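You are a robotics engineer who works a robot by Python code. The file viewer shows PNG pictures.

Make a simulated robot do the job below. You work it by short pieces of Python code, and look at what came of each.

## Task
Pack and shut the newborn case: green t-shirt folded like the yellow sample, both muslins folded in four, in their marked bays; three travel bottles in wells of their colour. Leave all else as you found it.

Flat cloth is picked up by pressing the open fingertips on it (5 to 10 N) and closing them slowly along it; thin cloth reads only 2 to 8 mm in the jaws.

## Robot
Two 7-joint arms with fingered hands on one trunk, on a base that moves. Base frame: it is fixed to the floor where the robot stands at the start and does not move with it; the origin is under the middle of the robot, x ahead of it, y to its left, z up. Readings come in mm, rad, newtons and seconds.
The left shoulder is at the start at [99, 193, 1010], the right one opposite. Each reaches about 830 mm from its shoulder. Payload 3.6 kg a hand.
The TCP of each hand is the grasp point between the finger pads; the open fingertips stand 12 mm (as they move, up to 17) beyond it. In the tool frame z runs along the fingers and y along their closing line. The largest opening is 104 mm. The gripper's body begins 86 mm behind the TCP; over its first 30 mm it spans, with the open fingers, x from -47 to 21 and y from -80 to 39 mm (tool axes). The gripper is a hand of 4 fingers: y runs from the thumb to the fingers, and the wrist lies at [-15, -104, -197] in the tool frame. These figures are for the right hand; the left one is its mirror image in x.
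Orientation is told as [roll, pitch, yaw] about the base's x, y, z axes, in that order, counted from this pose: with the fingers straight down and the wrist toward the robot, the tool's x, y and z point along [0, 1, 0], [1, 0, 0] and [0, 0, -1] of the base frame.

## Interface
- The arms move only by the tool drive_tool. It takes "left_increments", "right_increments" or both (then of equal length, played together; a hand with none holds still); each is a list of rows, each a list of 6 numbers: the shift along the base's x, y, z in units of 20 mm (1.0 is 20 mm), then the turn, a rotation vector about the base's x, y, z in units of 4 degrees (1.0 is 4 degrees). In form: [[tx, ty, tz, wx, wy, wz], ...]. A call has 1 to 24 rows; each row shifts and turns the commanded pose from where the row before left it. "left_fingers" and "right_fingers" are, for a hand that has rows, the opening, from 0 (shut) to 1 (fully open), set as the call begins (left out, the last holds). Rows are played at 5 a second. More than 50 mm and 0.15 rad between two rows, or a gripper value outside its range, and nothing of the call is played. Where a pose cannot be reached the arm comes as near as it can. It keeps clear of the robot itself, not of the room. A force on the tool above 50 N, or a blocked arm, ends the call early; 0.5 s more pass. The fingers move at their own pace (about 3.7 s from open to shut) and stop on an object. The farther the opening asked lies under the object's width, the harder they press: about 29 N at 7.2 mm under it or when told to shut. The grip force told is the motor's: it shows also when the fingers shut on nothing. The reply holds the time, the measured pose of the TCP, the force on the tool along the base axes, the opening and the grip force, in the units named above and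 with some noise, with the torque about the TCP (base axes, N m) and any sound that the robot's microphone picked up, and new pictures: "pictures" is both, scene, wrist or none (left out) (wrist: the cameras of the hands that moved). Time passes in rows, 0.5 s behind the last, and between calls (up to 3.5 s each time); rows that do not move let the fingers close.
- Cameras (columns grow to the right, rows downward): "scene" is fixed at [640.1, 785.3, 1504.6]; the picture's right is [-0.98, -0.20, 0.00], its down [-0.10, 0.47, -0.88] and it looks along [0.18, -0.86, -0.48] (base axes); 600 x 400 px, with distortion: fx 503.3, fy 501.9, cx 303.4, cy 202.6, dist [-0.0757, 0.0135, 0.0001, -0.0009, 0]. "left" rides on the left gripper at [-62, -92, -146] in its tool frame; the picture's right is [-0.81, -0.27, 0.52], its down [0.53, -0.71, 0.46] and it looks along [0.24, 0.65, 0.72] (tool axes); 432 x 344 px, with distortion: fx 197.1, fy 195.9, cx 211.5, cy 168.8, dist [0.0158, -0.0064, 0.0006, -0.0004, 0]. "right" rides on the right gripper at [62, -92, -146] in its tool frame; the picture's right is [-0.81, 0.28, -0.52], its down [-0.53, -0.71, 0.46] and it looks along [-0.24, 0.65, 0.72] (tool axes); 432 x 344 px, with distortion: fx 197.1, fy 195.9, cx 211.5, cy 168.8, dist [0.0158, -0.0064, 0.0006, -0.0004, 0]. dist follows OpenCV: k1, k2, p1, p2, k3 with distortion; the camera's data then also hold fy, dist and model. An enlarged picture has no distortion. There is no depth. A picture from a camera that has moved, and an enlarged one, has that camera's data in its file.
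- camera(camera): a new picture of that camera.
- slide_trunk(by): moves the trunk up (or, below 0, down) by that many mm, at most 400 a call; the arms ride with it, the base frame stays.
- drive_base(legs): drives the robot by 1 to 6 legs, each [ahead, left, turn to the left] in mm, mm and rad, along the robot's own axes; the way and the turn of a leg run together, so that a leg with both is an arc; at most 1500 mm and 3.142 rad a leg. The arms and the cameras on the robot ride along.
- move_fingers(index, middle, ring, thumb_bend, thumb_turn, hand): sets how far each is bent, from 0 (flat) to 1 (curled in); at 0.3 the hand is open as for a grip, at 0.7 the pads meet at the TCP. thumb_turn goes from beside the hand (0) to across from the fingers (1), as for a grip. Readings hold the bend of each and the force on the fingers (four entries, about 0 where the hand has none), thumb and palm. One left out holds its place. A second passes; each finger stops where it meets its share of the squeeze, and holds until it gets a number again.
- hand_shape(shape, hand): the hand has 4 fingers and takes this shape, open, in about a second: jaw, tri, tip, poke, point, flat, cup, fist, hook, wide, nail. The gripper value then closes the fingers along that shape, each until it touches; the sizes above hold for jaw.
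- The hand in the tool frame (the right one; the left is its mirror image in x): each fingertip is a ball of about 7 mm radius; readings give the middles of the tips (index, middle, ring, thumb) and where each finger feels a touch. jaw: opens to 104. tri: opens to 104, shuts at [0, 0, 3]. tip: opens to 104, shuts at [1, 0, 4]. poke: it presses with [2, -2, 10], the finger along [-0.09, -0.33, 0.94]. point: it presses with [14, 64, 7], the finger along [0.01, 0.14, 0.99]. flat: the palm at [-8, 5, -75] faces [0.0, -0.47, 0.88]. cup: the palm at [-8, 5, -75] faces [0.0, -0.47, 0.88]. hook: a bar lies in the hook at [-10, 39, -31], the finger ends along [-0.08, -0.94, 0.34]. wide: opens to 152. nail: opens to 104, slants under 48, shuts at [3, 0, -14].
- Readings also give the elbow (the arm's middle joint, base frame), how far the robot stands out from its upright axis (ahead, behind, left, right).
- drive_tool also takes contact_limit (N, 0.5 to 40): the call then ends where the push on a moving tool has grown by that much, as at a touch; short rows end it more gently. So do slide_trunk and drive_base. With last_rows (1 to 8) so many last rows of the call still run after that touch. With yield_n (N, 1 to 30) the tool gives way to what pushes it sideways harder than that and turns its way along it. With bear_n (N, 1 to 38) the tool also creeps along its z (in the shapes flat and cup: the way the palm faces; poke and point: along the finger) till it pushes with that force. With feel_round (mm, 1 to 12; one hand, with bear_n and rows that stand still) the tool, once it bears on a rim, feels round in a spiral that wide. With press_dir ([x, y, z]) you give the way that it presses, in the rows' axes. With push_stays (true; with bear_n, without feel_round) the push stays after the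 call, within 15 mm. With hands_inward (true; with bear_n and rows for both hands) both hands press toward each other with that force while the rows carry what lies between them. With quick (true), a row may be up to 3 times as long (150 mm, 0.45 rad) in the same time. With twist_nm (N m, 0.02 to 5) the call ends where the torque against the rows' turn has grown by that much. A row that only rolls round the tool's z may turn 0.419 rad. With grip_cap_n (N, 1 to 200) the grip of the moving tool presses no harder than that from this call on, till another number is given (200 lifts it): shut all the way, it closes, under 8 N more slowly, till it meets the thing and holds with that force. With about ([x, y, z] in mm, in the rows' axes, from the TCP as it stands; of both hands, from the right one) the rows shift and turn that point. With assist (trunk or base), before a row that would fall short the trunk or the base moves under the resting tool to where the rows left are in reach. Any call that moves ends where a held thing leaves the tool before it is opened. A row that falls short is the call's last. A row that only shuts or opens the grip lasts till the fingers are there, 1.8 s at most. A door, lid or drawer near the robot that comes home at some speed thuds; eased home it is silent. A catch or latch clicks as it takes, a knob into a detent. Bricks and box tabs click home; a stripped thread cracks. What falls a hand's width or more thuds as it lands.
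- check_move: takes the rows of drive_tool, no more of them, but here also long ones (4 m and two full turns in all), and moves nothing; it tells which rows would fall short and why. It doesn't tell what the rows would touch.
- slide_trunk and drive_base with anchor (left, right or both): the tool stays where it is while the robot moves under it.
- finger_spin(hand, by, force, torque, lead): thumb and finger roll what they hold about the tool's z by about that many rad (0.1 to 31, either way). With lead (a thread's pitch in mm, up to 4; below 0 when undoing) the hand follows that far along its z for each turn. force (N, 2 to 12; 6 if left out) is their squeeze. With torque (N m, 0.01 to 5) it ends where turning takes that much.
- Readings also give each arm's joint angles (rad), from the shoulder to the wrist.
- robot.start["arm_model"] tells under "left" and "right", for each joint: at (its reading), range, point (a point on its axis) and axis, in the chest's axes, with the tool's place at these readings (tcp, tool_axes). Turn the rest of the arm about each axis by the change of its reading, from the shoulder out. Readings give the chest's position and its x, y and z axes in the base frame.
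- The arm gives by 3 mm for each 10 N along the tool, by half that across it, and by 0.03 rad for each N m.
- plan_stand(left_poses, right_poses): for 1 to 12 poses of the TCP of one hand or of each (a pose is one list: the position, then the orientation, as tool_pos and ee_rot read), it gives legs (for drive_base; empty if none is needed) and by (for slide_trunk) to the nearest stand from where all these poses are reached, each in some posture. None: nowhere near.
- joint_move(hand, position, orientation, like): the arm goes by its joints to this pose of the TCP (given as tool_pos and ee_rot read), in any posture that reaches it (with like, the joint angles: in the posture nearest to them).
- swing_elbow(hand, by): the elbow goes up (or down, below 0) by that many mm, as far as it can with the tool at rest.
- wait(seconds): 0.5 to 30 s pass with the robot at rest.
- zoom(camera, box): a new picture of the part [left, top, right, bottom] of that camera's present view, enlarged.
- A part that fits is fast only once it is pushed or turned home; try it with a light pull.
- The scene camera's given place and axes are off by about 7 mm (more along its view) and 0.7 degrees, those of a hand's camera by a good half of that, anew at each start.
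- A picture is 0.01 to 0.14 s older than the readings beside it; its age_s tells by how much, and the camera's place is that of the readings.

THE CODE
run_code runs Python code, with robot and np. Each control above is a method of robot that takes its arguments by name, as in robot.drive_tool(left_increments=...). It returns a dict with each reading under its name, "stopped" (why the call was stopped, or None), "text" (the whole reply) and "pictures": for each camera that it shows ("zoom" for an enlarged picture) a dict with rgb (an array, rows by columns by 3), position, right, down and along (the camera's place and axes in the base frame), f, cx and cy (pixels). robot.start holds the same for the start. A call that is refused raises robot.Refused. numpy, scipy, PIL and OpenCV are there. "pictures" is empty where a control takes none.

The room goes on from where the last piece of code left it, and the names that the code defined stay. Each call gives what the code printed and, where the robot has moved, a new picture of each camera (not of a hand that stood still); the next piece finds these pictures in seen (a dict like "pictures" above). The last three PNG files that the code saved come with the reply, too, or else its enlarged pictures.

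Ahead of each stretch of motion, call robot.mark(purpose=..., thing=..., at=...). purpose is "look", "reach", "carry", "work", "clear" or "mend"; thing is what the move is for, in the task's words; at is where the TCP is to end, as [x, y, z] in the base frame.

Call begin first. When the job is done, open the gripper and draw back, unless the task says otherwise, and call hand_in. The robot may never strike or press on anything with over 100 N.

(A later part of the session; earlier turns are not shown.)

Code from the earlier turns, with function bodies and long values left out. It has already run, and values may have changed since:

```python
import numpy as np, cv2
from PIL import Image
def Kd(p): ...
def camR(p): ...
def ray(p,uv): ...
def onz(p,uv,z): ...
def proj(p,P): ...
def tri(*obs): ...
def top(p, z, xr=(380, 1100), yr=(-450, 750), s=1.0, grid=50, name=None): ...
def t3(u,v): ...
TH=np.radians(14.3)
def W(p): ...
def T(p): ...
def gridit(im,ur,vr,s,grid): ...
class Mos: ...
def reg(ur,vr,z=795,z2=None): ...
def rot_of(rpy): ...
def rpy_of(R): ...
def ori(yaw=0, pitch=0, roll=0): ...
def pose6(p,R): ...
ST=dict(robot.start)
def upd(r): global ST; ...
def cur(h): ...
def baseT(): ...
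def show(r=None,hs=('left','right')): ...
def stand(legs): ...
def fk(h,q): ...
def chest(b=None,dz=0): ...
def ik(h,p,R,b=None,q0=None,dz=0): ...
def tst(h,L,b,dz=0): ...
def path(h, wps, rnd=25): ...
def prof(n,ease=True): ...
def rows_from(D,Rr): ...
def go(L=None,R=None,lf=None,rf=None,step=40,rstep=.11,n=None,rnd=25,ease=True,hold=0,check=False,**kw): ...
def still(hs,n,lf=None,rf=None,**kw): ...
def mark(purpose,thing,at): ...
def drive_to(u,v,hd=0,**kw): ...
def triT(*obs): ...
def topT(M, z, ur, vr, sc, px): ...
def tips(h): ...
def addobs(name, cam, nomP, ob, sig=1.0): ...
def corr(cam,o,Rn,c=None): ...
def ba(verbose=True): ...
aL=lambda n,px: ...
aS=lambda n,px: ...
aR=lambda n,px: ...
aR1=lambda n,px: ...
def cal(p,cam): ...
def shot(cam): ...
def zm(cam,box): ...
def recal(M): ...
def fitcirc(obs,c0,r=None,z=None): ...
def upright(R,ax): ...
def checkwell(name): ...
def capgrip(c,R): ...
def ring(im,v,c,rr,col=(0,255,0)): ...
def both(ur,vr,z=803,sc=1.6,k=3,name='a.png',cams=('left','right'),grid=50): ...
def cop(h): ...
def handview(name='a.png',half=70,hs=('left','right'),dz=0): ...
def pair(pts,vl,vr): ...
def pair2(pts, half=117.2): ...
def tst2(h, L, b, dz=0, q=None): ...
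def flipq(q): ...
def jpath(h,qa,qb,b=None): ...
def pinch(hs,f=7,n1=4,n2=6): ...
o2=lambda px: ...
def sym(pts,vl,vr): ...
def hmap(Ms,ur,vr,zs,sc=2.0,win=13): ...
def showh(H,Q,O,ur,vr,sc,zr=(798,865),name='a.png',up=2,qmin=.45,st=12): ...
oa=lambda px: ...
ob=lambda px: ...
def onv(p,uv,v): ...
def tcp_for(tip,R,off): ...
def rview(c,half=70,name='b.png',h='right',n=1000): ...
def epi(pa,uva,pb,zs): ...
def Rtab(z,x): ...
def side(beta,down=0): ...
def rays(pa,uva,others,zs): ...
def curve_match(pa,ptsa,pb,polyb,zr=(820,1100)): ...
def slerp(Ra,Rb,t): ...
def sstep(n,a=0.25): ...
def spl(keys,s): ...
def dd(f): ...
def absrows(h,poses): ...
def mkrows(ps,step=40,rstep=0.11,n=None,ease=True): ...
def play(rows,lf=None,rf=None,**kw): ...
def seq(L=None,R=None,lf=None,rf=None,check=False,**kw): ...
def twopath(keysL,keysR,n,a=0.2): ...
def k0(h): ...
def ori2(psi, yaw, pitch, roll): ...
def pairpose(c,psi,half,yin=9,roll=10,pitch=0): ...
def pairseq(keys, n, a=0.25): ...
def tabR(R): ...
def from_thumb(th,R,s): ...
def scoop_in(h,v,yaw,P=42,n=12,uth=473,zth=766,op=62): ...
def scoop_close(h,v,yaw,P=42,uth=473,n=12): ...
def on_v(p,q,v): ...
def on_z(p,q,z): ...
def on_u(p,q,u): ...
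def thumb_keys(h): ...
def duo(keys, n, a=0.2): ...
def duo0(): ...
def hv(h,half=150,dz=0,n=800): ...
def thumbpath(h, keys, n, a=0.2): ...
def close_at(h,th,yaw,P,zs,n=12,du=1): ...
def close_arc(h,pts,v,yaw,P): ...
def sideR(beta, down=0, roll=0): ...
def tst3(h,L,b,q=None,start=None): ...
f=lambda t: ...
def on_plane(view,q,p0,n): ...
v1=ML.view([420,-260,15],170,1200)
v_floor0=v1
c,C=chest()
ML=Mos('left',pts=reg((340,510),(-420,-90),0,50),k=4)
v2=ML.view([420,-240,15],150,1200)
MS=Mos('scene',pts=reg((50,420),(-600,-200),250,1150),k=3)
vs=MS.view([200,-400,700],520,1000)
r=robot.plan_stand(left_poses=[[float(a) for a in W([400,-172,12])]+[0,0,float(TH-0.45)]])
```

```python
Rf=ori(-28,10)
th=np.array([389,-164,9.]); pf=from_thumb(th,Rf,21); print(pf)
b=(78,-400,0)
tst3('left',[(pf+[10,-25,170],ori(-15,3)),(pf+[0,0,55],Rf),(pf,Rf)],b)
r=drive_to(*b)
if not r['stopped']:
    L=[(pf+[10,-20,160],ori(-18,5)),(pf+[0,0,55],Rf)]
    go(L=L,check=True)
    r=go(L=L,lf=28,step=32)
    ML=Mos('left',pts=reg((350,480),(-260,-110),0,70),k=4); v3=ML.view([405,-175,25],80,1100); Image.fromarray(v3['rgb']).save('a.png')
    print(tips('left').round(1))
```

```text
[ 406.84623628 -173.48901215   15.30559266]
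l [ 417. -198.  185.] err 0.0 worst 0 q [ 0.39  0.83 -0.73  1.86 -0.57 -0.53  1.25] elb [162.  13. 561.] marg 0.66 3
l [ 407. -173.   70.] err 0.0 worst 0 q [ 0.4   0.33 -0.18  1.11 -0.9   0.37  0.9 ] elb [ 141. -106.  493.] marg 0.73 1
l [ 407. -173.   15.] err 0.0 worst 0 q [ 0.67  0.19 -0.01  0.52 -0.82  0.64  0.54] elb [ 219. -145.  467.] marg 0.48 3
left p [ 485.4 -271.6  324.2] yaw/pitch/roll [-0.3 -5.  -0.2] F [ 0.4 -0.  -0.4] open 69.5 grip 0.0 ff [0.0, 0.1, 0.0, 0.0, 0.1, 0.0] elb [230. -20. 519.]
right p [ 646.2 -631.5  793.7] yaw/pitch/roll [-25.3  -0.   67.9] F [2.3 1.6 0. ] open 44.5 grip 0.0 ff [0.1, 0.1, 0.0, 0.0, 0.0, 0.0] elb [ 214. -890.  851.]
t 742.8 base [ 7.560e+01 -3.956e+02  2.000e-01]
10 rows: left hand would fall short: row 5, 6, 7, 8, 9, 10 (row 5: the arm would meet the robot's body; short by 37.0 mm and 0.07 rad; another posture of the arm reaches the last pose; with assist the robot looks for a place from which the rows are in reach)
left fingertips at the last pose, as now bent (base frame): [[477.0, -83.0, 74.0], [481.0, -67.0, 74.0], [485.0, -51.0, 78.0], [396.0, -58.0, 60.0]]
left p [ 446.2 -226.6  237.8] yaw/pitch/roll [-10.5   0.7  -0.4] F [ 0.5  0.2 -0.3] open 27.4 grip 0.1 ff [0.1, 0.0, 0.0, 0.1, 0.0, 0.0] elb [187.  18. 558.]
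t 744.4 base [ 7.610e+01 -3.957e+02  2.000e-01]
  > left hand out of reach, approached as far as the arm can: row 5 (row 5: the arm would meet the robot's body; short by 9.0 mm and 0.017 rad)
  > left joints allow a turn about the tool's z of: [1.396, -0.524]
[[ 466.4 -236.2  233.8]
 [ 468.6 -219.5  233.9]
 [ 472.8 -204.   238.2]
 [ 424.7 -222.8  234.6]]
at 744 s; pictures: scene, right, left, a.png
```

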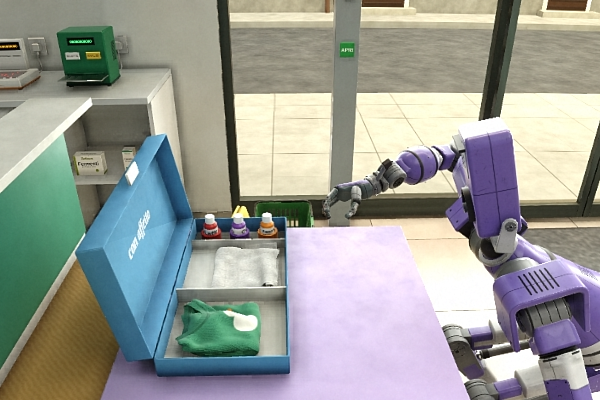

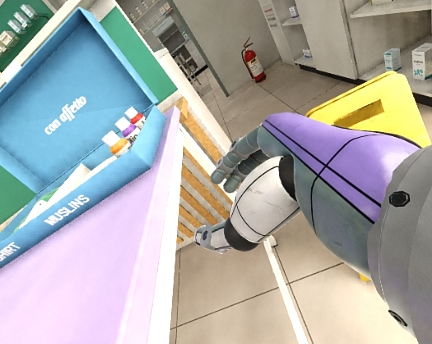

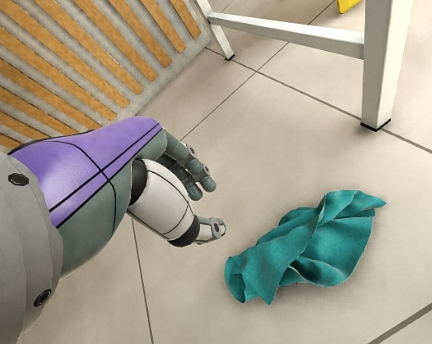

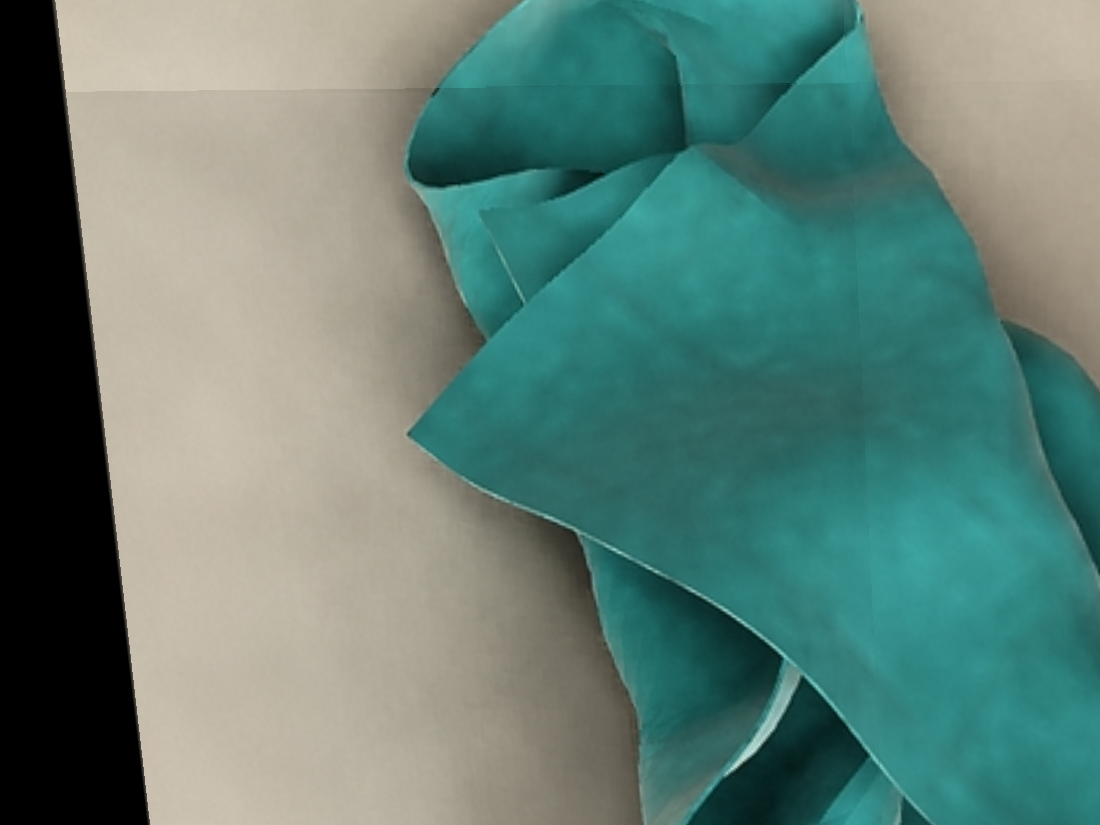

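```python
print('corner',triT((v_floor0,(251,386)),(v3,(407,433))))
def chk(h,L,**kw):
    rows=mkrows({h:path(h,L,25)},45,.14,None,False)
    t=robot.check_move(**{h+'_increments':rows[h][:24]})['text'].split('\n')[0]; return len(rows[h]),t[:170]
for dv,du in ((0,0),(30,0),(0,40),(60,0),(40,40)):
  for yw,P in ((-28,10),(-28,0),(-45,8),(-10,5)):
    R=ori(yw,P); p=from_thumb(th+[du,dv,0],R,21)
    print(du,dv,yw,P,chk('left',[(p+[35,25,190],ori((yw-10)/2,0)),(p+[10,8,80],R),(p,R)]))
```

```text
corner (array([ 385.2, -167.8,   30.1]), [0.2, 0.2])
0 0 -28 10 (7, 'every row is in reach')
0 0 -28 0 (7, 'every row is in reach')
0 0 -45 8 (7, 'every row is in reach')
0 0 -10 5 (7, 'every row is in reach')
0 30 -28 10 (7, 'every row is in reach')
0 30 -28 0 (7, 'every row is in reach')
0 30 -45 8 (7, 'every row is in reach')
0 30 -10 5 (7, 'every row is in reach')
40 0 -28 10 (7, 'every row is in reach')
40 0 -28 0 (7, 'every row is in reach')
40 0 -45 8 (7, 'every row is in reach')
40 0 -10 5 (7, 'every row is in reach')
0 60 -28 10 (8, 'left hand would fall short: row 8 (row 8: the arm is stretched; short by 7.0 mm and 0.0 rad; no clear posture reaches the last pose from here; with assist the robot looks')
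0 60 -28 0 (8, 'every row is in reach')
0 60 -45 8 (8, 'left hand would fall short: row 8 (row 8: the arm is stretched; short by 12.0 mm and 0.0 rad; no clear posture reaches the last pose from here; with assist the robot look')
0 60 -10 5 (8, 'every row is in reach')
40 40 -28 10 (7, 'left hand would fall short: row 7 (row 7: the arm is stretched; short by 6.0 mm and 0.0 rad; no clear posture reaches the last pose from here; with assist the robot looks')
40 40 -28 0 (7, 'every row is in reach')
40 40 -45 8 (7, 'left hand would fall short: row 7 (row 7: the arm is stretched; short by 14.0 mm and 0.0 rad; no clear posture reaches the last pose from here; with assist the robot look')
40 40 -10 5 (8, 'every row is in reach')
at 744 s; pictures: scene
```

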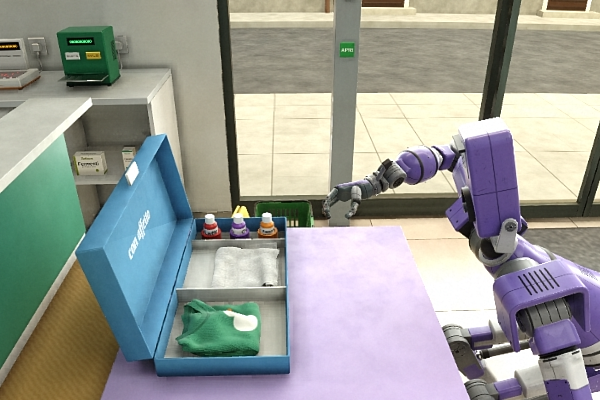

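```python
curve_match(v3,[(440,460),(480,490),(580,533),(700,595),(790,663)],v_floor0,[(251,386),(300,392),(356,392),(420,390),(482,401),(540,430)],(0,80))
print('left edge')
curve_match(v3,[(445,390),(487,340),(525,303),(610,230),(688,148)],v_floor0,[(251,386),(262,335),(273,298),(295,250),(310,190),(318,182)],(0,80))
print('under corner',triT((v3,(481,211)),(v_floor0,(231,263))))
print('heap edge',[on_z(v3,q,z).round().tolist() for q in ((487,338),(580,535),(605,640)) for z in (8,20)])
for P in (15,20,25,30):
    R=ori(-28,P); p=from_thumb([393,-172,17],R,21)
    print(P,p.round(),chk('left',[(p+[35,25,190],ori(-19,5)),(p+[0,10,80],R),(p,R)]))
```

```text
(440, 460) [ 385.2 -177.5   44. ] 0.3
(480, 490) [ 385.2 -188.3   60. ] 0.3
(580, 533) [ 399.7 -190.9   17.8] 0.7
(700, 595) [ 400.3 -216.5   64.6] 0.2
(790, 663) [ 402.9 -231.1   73.7] 0.2
left edge
(445, 390) [ 393.8 -164.3   27.1] 0.4
(487, 340) [ 402.9 -161.6   28.4] 0.3
(525, 303) [ 412.2 -157.4   20.7] 0.5
(610, 230) [ 428.  -156.4   25.9] 0.1
(688, 148) [ 445.9 -151.    23.3] 0.1
under corner (array([ 414.2, -142.6,   24.3]), [0.1, 0.1])
heap edge [[407.0, -155.0, 8.0], [405.0, -159.0, 20.0], [401.0, -189.0, 8.0], [399.0, -192.0, 20.0], [395.0, -204.0, 8.0], [394.0, -207.0, 20.0]]
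15 [ 410. -181.   25.] (6, 'every row is in reach')
20 [ 410. -181.   27.] (6, 'left hand would fall short: row 6 (row 6: the arm is stretched; short by 7.0 mm and 0.0 rad; no clear posture reaches the last pose from here; it does with the tool turne')
25 [ 409. -180.   28.] (7, 'left hand would fall short: row 7 (row 7: the arm is stretched; short by 21.0 mm and 0.0 rad; no clear posture reaches the last pose from here; it does with the tool turn')
30 [ 408. -180.   30.] (8, 'left hand would fall short: row 7, 8 (row 7: the arm is stretched; short by 4.0 mm and 0.0 rad; no clear posture reaches the last pose from here; it does with the tool tu')
at 744 s; pictures: scene
```

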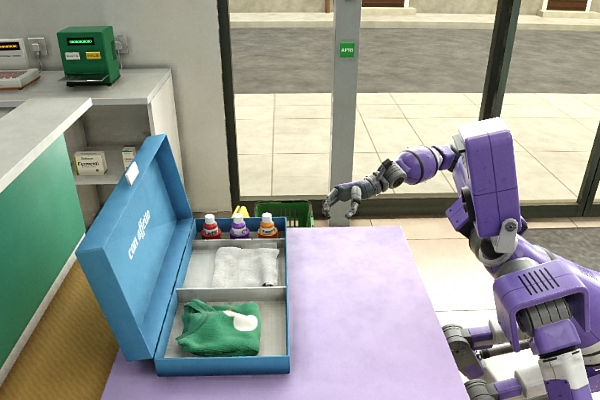

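```python
Rf=ori(-24,15); pf=from_thumb([376,-164,22],Rf,21.3); print(pf)
L=[(pf+[45,18,180],ori(-18,3)),(pf+[6,10,80],ori(-23,12)),(pf+[0,0,25],Rf),(pf,Rf)]
rows=mkrows({'left':path('left',L,25)},26,.11,None,True)
t=robot.check_move(left_increments=rows['left'])['text'].split('\n')[0]; print(len(rows['left']),t)
if t.startswith('every'):
    r=play(rows,lf=28); show(r,('left',)); print(tips('left').round(1))
    v4=hv('left',60,0,1100); Image.fromarray(v4['rgb']).save('a.png')
```

```text
[ 394.15708932 -172.08405701   30.12084539]
13 every row is in reach
left p [ 394.2 -171.8   30.5] yaw/pitch/roll [-23.9  15.3  -0. ] F [ 0.4 -0.  -0.2] open 27.4 grip 0.0 ff [0.1, 0.0, 0.1, 0.1, 0.1, 0.0] elb [ 192. -154.  468.]
t 747.5 base [ 7.610e+01 -3.957e+02  2.000e-01]
  > left joints allow a turn about the tool's z of: [4.538, -0.349]
[[ 411.9 -185.9   32. ]
 [ 417.8 -170.1   32. ]
 [ 424.5 -155.6   36.6]
 [ 375.5 -163.6   21.9]]
at 747 s; pictures: scene, left, a.png
```

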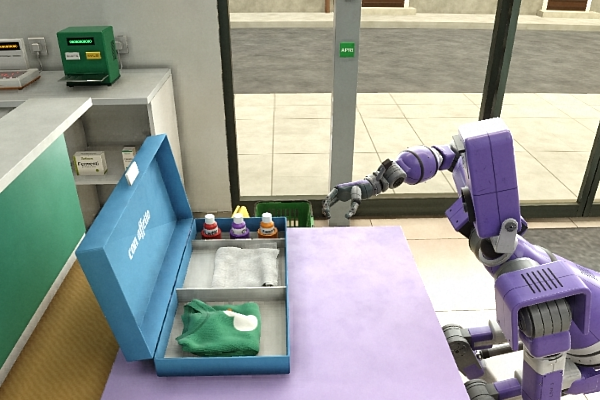

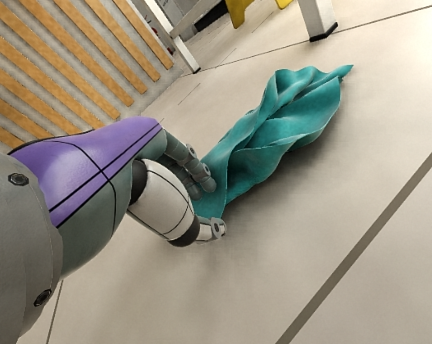

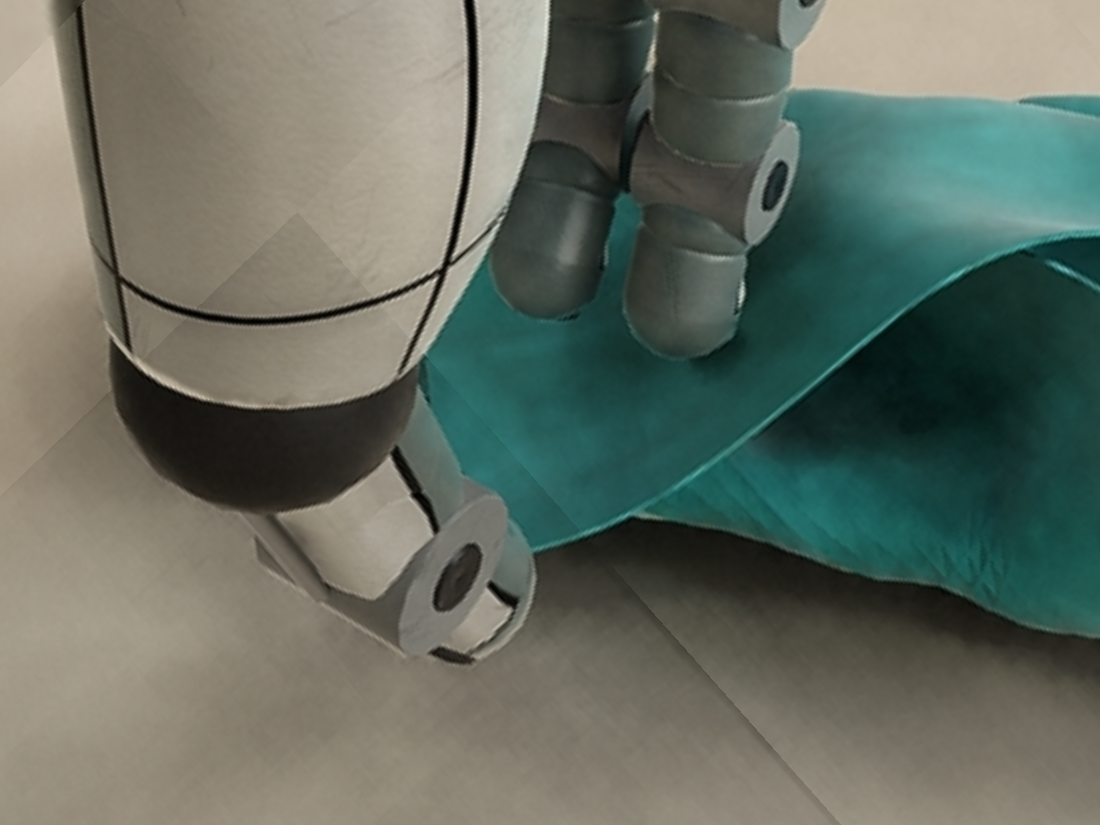

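```python
curve_match(v4,[(535,550),(590,535),(640,513),(760,430),(900,310),(1030,250)],v3,[(380,410),(407,433),(480,490),(580,533),(700,595),(790,663),(880,780)],(0,80))
print(T(np.array(v4['position'])).round())
```

```text
(535, 550) [ 389.8 -170.3   14. ] 0.3
(590, 535) [ 391.1 -176.5   15.3] 1.8
(640, 513) [ 394.5 -182.1   15.9] 1.2
(760, 430) [ 400.4 -195.4   23.9] 1.1
(900, 310) [ 403.9 -209.7   38.6] 0.3
(1030, 250) [ 407.1 -223.3   44.9] 2.3
[ 250. -179.  147.]
at 747 s; pictures: none, as the robot has not moved
```

```python
LL=thumbpath('left',[[.4,374,-163.5,23,-24,15,29],[1,375,-164,16,-24,15.5,39]],7)
if seq(LL,check=True):
    r=seq(LL,lf=63); print(tips('left').round(1))
    v5=hv('left',70,0,1100); Image.fromarray(v5['rgb']).save('a.png')
```

```text
left 7 max step 3.5 max rot 0.004
every row is in reach
left p [ 407.9 -179.3   28.8] yaw/pitch/roll [-23.9  15.1   0. ] F [ 0.   0.  -0.4] open 63.1 grip 0.1 ff [0.0, 0.1, 0.0, 0.0, 0.1, 0.1] elb [ 201. -159.  467.]
t 749.2 base [ 7.610e+01 -3.957e+02  2.000e-01]
  > left joints allow a turn about the tool's z of: [4.712, -0.349]
[[ 440.  -201.2   34.9]
 [ 446.5 -184.5   34.4]
 [ 453.4 -170.6   39.1]
 [ 373.5 -163.9   14.6]]
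at 749 s; pictures: scene, left, a.png
```

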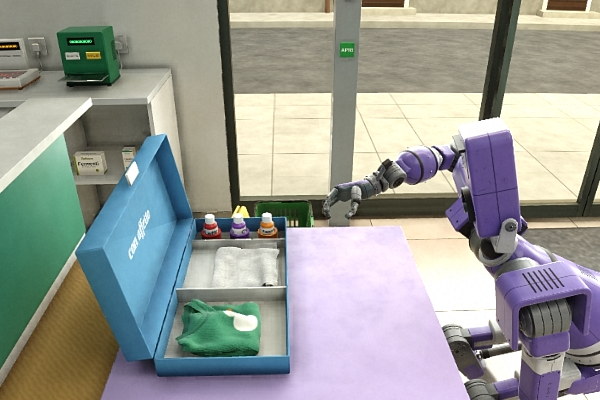

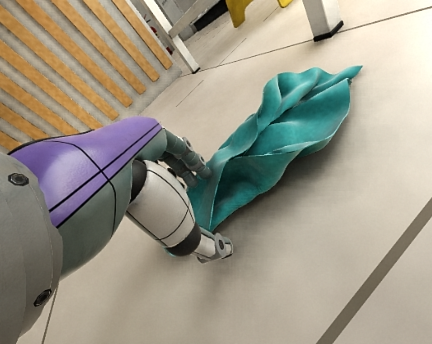

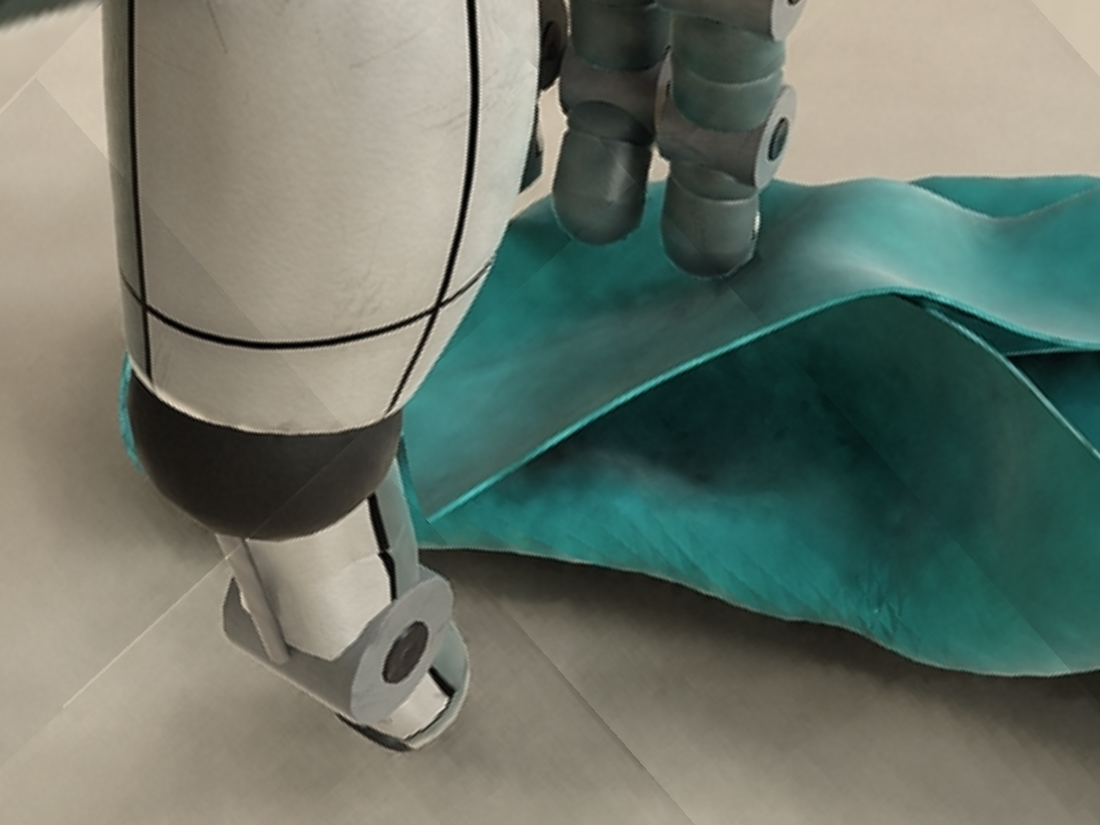

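```python
for z in (10,15,20,25,30,35): print(z,on_z(v5,(430,520),z).round(),on_z(v5,(650,378),z+12).round(),on_z(v5,(430,548),z-8).round())
ML=Mos('left',pts=reg((380,430),(-200,-150),0,50),k=6); v6=ML.view([402,-172,22],30,1000); Image.fromarray(v6['rgb']).save('a.png')
```

```text
10 [ 407. -163.   10.] [ 425. -192.   22.] [ 410. -162.    2.]
15 [ 402. -164.   15.] [ 418. -192.   27.] [ 405. -163.    7.]
20 [ 397. -165.   20.] [ 412. -192.   32.] [ 400. -164.   12.]
25 [ 391. -166.   25.] [ 405. -192.   37.] [ 395. -165.   17.]
30 [ 386. -167.   30.] [ 399. -191.   42.] [ 390. -166.   22.]
35 [ 381. -167.   35.] [ 392. -191.   47.] [ 385. -167.   27.]
at 749 s; pictures: a.png
```

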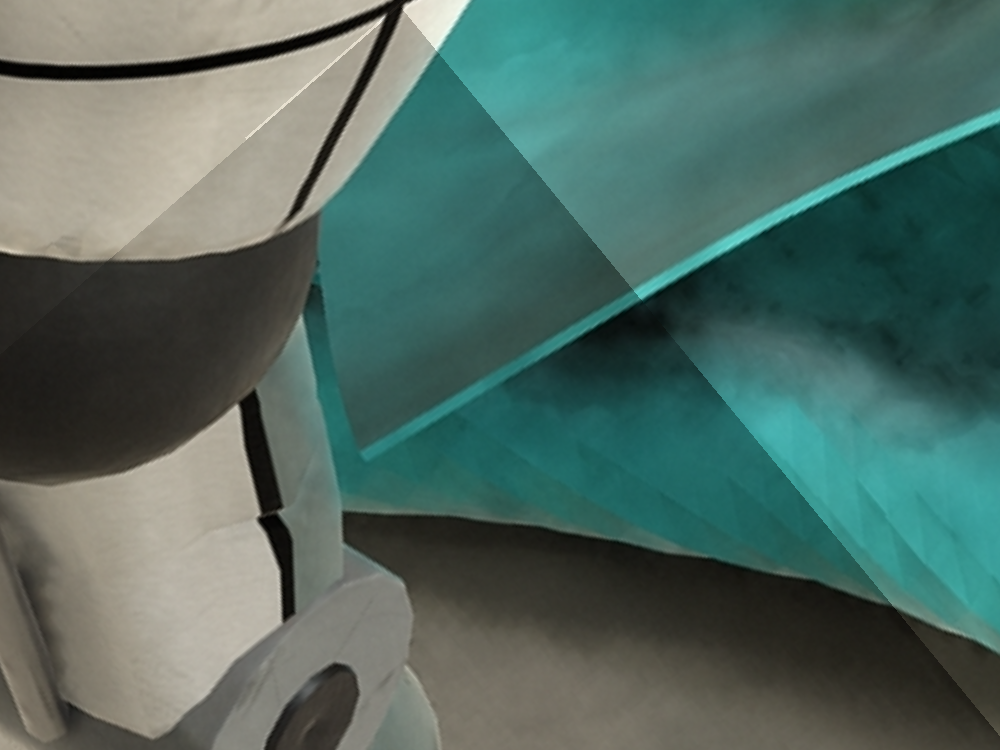

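```python
pts=[(378,15.5),(383,17),(388,19.5),(392,22.5),(395,25.5),(397,28),(398.5,30.5),(399.5,32.5),(400,34),(400,35.5),(400,36.5),(400,37),(400,37.5),(400,37.5),(400,37.5)]
R=ori(-24,15.5); s0=ST['left_opening']/2+7.3
LL=[(from_thumb([u,-164-(u-373.5)*0.42,z],R,max(7.5,s0-2.7*(i+0.6))),R) for i,(u,z) in enumerate(pts)]
if seq(LL,check=True):
    r=seq(LL,lf=0); print(tips('left').round(1))
    v7=hv('left',55,0,1100); Image.fromarray(v7['rgb']).save('a.png')
```

```text
left 15 max step 3.3 max rot 0.007
every row is in reach
left p [ 406.4 -177.9   42.5] yaw/pitch/roll [-23.9  15.7  -0.2] F [ 0.3 -0.1 -0.2] open 0.0 grip 29.1 ff [0.0, 0.0, 0.1, 0.0, 0.1, 0.0] elb [ 175. -155.  471.]
t 752.7 base [ 7.610e+01 -3.957e+02  2.000e-01]
  > left joints allow a turn about the tool's z of: [4.538, -0.349]
[[ 407.5 -185.6   39.4]
 [ 411.5 -168.4   40.2]
 [ 417.6 -153.5   41.5]
 [ 403.9 -176.2   39.6]]
at 754 s; pictures: scene, left, a.png
```

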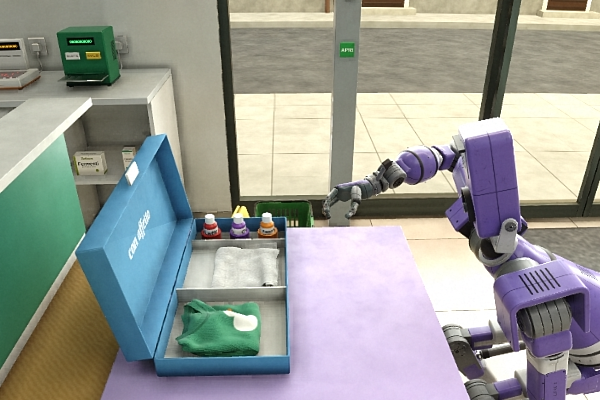

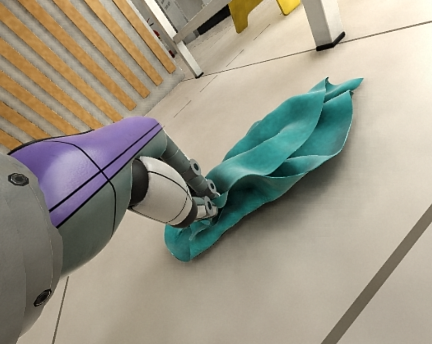

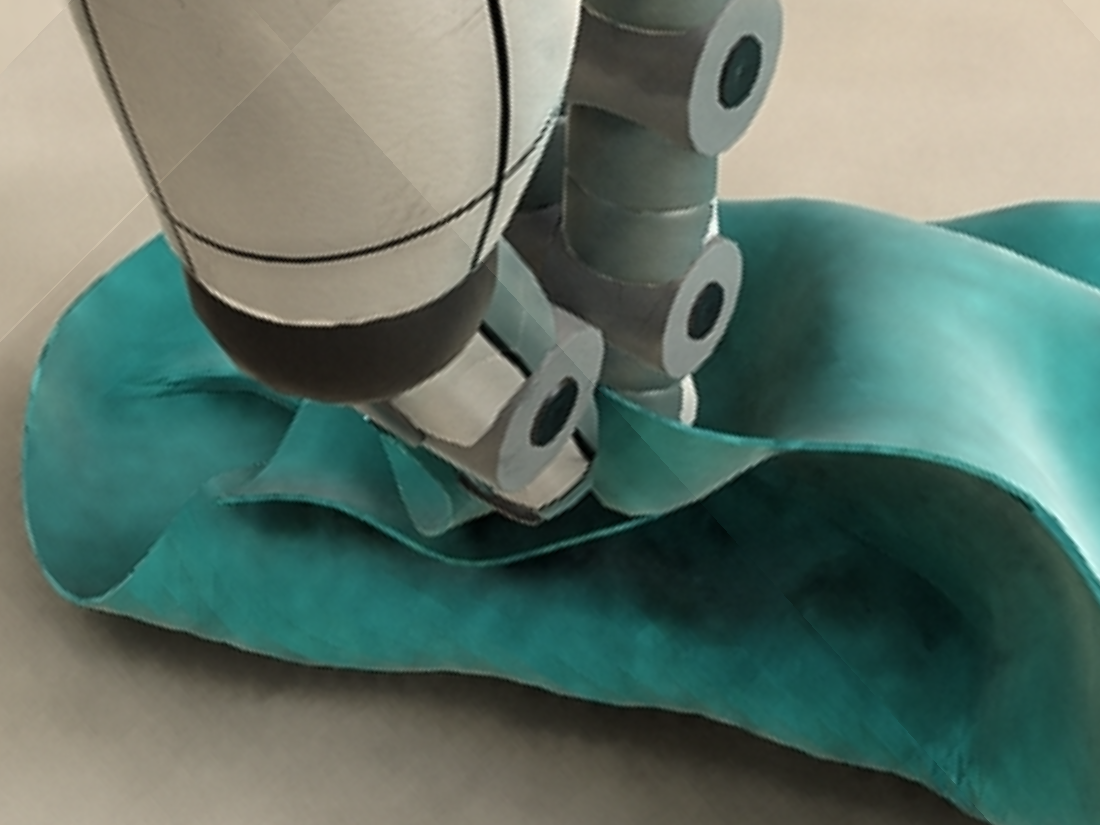

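```python
pl,Rl=cur('left')
L=[(pl+[6,4,55],ori(-23,13)),([445,-158,205],ori(-18,5)),([462,-175,290],ori(-15,8))]
rows=mkrows({'left':path('left',L,25)},26,.11,None,True)
t=robot.check_move(left_increments=rows['left'])['text'].split('\n')[0]; print(len(rows['left']),t)
if t.startswith('every'):
    mark('mend','teal muslin',[462,-175,526])
    r=play(rows); show(r,('left',))
    if not r['stopped']:
        r=upd(robot.slide_trunk(by=236)); show(r,('left','right'))
    v7=hv('left',150,-100,1000); Image.fromarray(v7['rgb']).save('a.png')
```

```text
13 every row is in reach
left p [ 462.2 -174.9  290.6] yaw/pitch/roll [-15.2   8.1   0.3] F [-0.   0.3 -0.9] open 0.0 grip 28.6 ff [0.1, 0.1, 0.0, 0.0, 0.0, 0.1] elb [196.  71. 626.]
t 760.5 base [ 7.610e+01 -3.957e+02  2.000e-01]
  > left joints allow a turn about the tool's z of: [0.698, -1.571]
left p [ 461.8 -174.7  525.2] yaw/pitch/roll [-15.2   8.1  -0.1] F [ 0.   0.5 -0.8] open 0.0 grip 28.7 ff [0.0, 0.0, 0.0, 0.0, 0.1, 0.1] elb [117.  30. 807.]
right p [ 647.1 -631.4 1028.6] yaw/pitch/roll [-25.2  -0.   67.9] F [ 2.2  1.4 -0.3] open 44.5 grip 0.0 ff [0.0, 0.1, 0.0, 0.0, 0.1, 0.0] elb [ 254. -885.  948.]
t 764.0 base [ 7.610e+01 -3.957e+02  2.000e-01]
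at 766 s; pictures: scene, right, left, a.png
```

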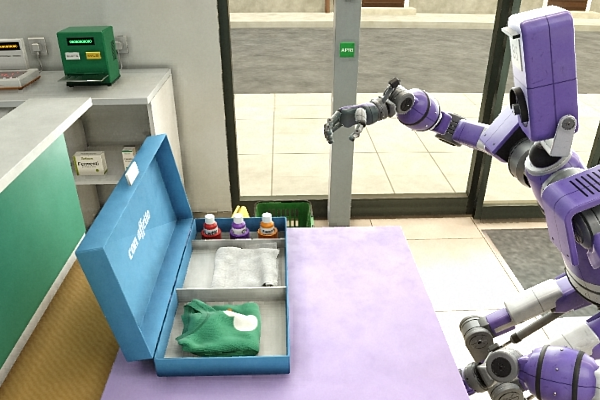

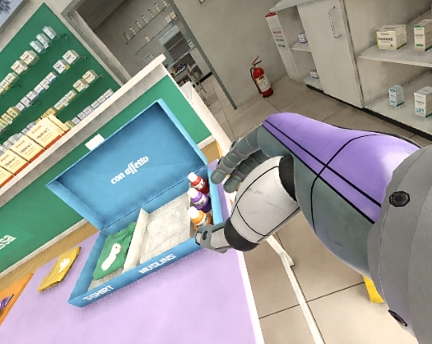

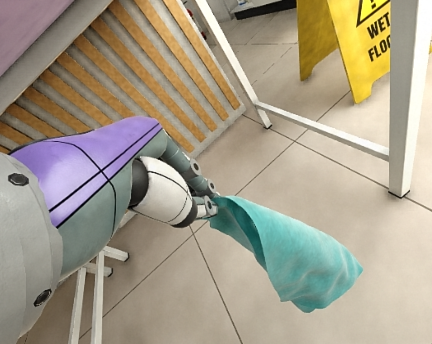

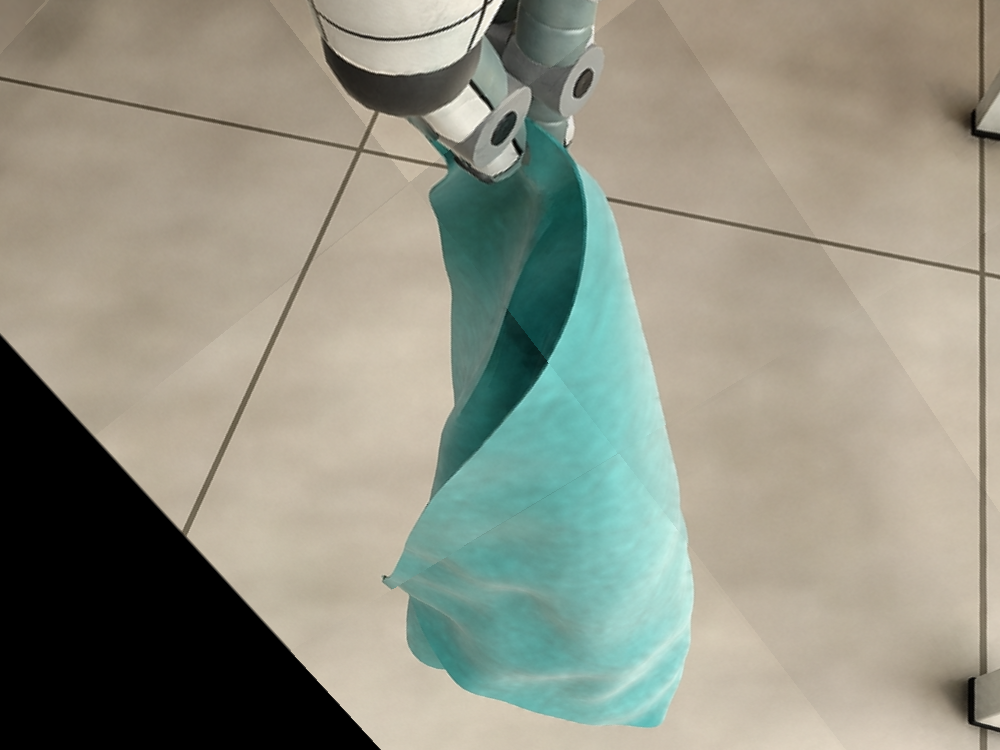

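```python
b=(-68,-400,0)
Lq=[([400,-175,640],ori(-12,8)),([432,-165,800],ori(-8,8)),([440,-165,1000],ori(0,12)),([445,-190,1200],ori(15,25)),([520,-240,1262],ori(35,38)),([600,-275,1258],ori(52,45))]
q=tst3('left',Lq,b)
Rq=[([470,-520,1010],sideR(50,15)),([465,-385,992],sideR(38,10))]
q=tst3('right',Rq,b)
ML=Mos('left',pts=reg((380,520),(-260,-90),100,300),k=6); v8=ML.view([440,-170,230],110,1100); Image.fromarray(v8['rgb']).save('a.png')
```

```text
l [ 400 -175  640] err 0.0 worst 0 q [ 0.59  0.98 -0.38  2.24  0.39 -0.96  0.67] elb [ 48.  47. 826.] marg 0.28 3
l [ 432 -165  800] err 0.0 worst 0 q [ 1.03  1.05 -0.29  2.36  0.78 -1.4   0.69] elb [119.  59. 868.] marg 0.15 3
l [ 440 -165 1000] err 0.0 worst 0 q [ 1.81  0.87 -0.37  2.24  1.03 -1.97  0.79] elb [235.  25. 949.] marg 0.03 5
l [ 445 -190 1200] err 0.0 worst 0 q [ 2.77  0.78 -1.05  1.88  1.11 -1.99  1.04] elb [ 230.   -6. 1146.] marg 0.02 5
l [ 520 -240 1262] err 0.0 worst 0 q [ 2.94  0.4  -1.39  1.47  0.78 -1.98  1.17] elb [ 255. -110. 1208.] marg 0.03 5
l [ 600 -275 1258] err 0.0 worst 0 q [ 2.88 -0.02 -1.61  0.81  0.56 -1.87  1.19] elb [ 281. -242. 1198.] marg 0.09 0
r [ 470 -520 1010] err 11.6 worst 11.6 q [ 1.5   0.95 -0.55  2.49  0.48 -1.32  2.33] elb [ 195. -837.  899.] marg 0.02 3
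r [ 465 -385  992] err 0.0 worst 16.2 q [ 2.12  0.45 -1.47  2.41  0.09 -1.95  2.98] elb [ 326. -700.  983.] marg 0.02 6
at 771 s; pictures: a.png
```

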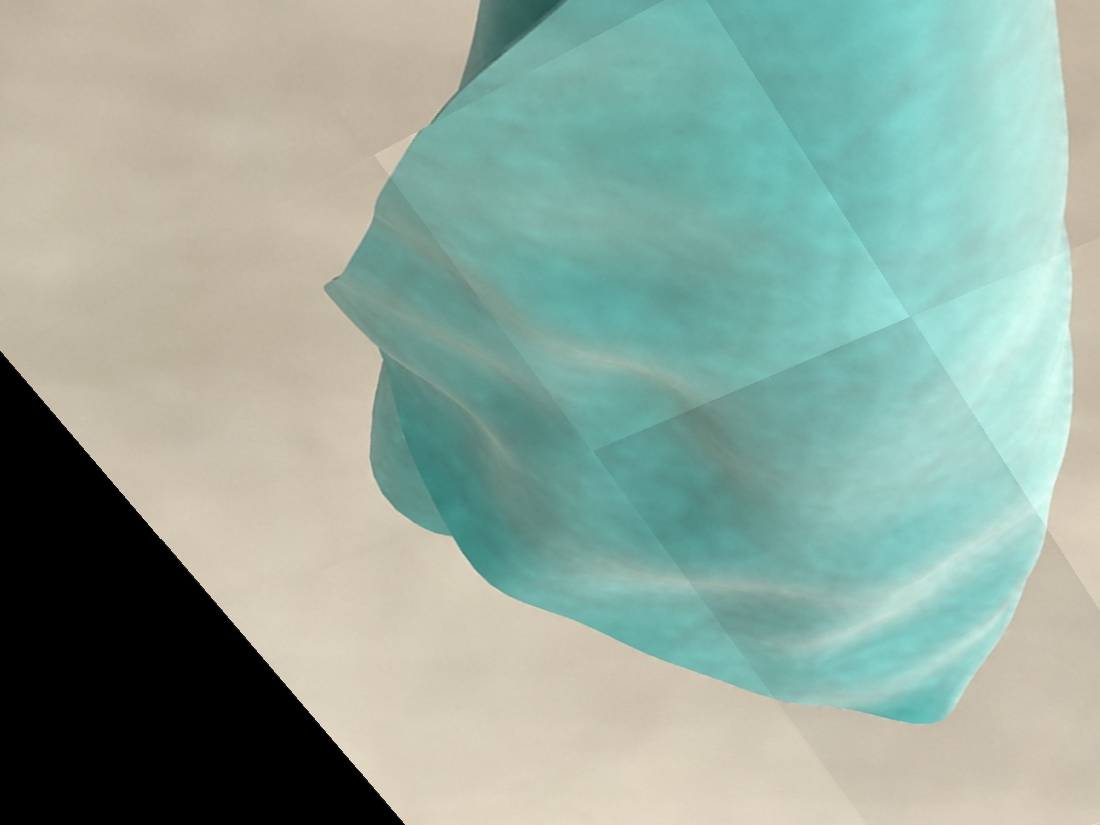

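```python
pl,Rl=cur('left')
for z in (250,240,230,220): B=on_z(v8,(326,287),z); print((B-pl).round(),np.linalg.norm(B-pl).round())
mark('mend','teal muslin',[590,-270,1262])
r=drive_to(-66,-400,0)
Lq=[([405,-180,640],ori(-12,12)),([435,-175,800],ori(-10,18)),([440,-175,1000],ori(-8,25)),([445,-195,1200],ori(5,35)),([520,-240,1268],ori(25,42)),([590,-270,1262],ori(40,45))]
rowsL=mkrows({'left':path('left',Lq,50)},42,.11,None,True)['left']; print(len(rowsL))
big=[list(np.array(rowsL[i:i+2]).sum(0)) for i in range(0,len(rowsL),2)]
print(robot.check_move(left_increments=big)['text'].split('\n')[0])
```

```text
[ -18.   52. -275.] 281.0
[ -15.   54. -285.] 291.0
[ -12.   56. -295.] 301.0
[ -10.   58. -305.] 311.0
left p [ 319.4 -180.1  526.1] yaw/pitch/roll [-15.3   8.1  -0.1] F [-0.1  0.1 -0.7] open 0.0 grip 29.2 ff [0.0, 0.1, 0.1, 0.0, 0.0, 0.1] elb [-26.  25. 807.]
right p [ 503.3 -637.2 1029.8] yaw/pitch/roll [-25.3  -0.   67.9] F [ 1.8  1.5 -0.3] open 44.5 grip 0.1 ff [0.1, 0.0, 0.0, 0.1, 0.1, 0.1] elb [ 110. -891.  948.]
t 772.7 base [-6.570e+01 -3.965e+02  1.000e-01]
27
every row is in reach
at 773 s; pictures: scene, right, left
```

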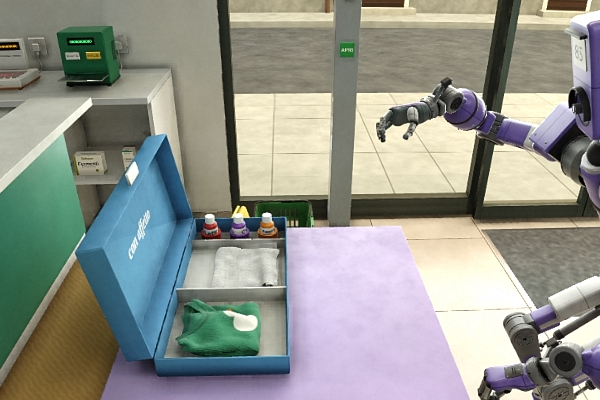

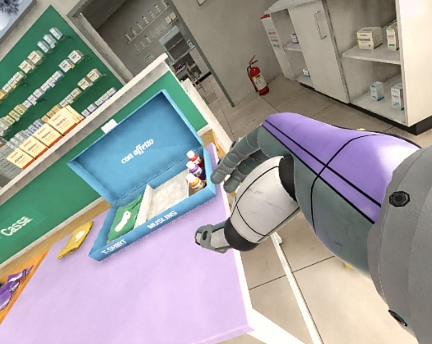

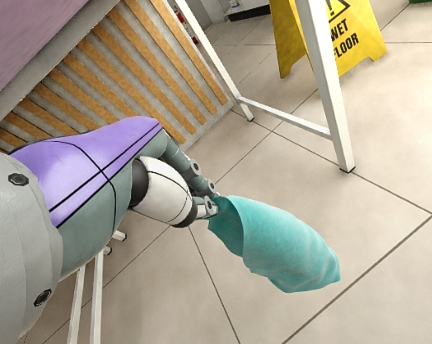

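```python
Lq=[([405,-180,640],ori(-12,12)),([432,-175,800],ori(-10,18)),([436,-175,1000],ori(-8,25)),([442,-195,1215],ori(0,35)),([510,-240,1280],ori(12,42)),([575,-275,1275],ori(20,45))]
rowsL=mkrows({'left':path('left',Lq,50)},40,.11,None,True)['left']; print(len(rowsL))
big=[list(np.array(rowsL[i:i+2]).sum(0)) for i in range(0,len(rowsL),2)]
t=robot.check_move(left_increments=big)['text'].split('\n')[0]; print(t)
if t.startswith('every'):
    r=play({'left':rowsL}); show(r,('left',)); r=upd(robot.wait(seconds=1.0))
    MS=Mos('scene',pts=reg((480,680),(-380,-170),800,1300),k=4); vs=MS.view([575,-275,1050],330,1000)
    MR=Mos('right',pts=reg((500,660),(-360,-190),820,1200),k=3); vr=MR.view([575,-275,1010],280,1000)
    Image.fromarray(np.hstack([vs['rgb'],vr['rgb']])).save('a.png')
```

```text
28
every row is in reach
left p [ 574.4 -274.9 1274.9] yaw/pitch/roll [19.5 45.   0.3] F [-0.1  0.4 -0.8] open 0.0 grip 29.2 ff [0.1, 0.0, 0.0, 0.0, 0.0, 0.0] elb [ 296. -122. 1157.]
t 783.6 base [-6.620e+01 -3.964e+02  1.000e-01]
  > left joints allow a turn about the tool's z of: [1.745, -1.222]
at 787 s; pictures: scene, left, a.png
```

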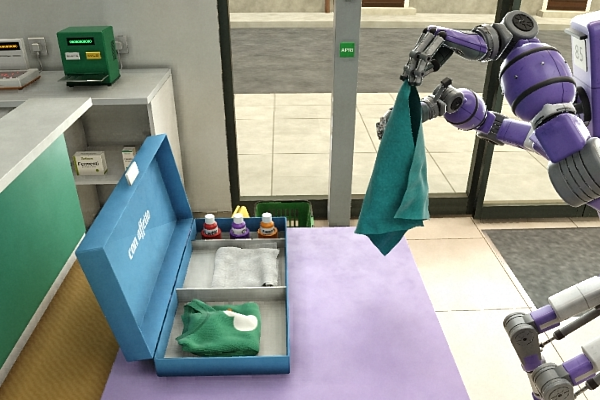

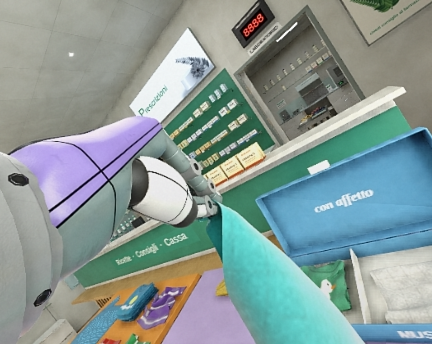

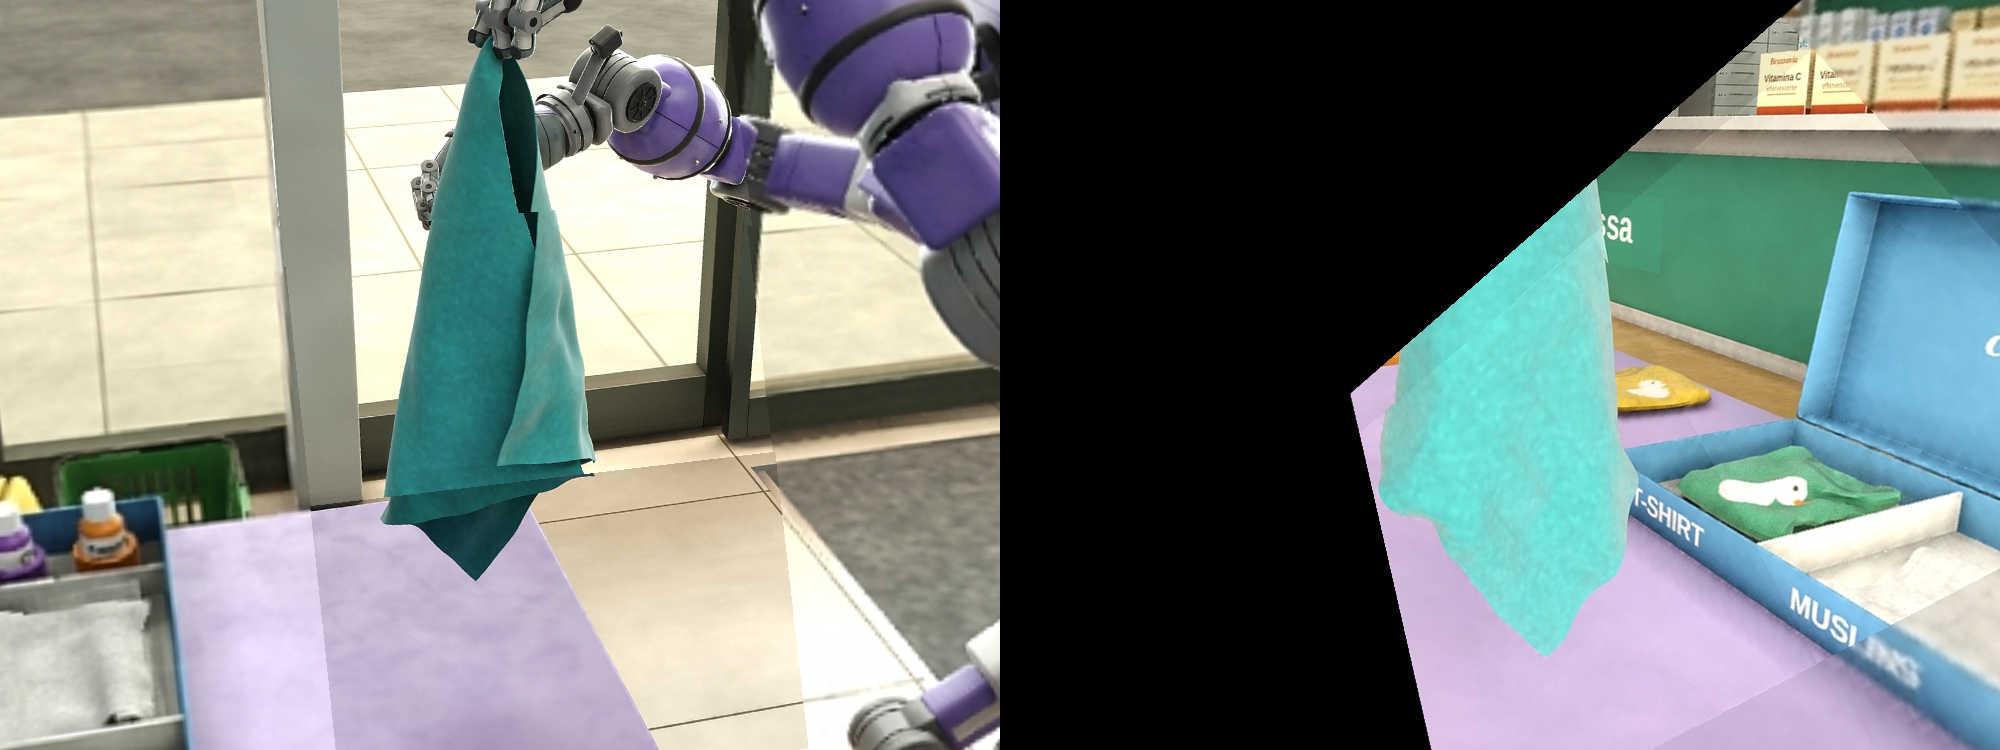

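```python
r=upd(robot.wait(seconds=3))
MS=Mos('scene',pts=reg((480,620),(-300,-190),900,1080),k=5); vs=MS.view([545,-235,1000],120,1000)
MR=Mos('right',pts=reg((470,600),(-320,-190),900,1080),k=4); vr=MR.view([535,-255,990],130,1000)
Image.fromarray(np.hstack([vs['rgb'],vr['rgb']])).save('a.png')
```

```text
at 792 s; pictures: scene, a.png
```

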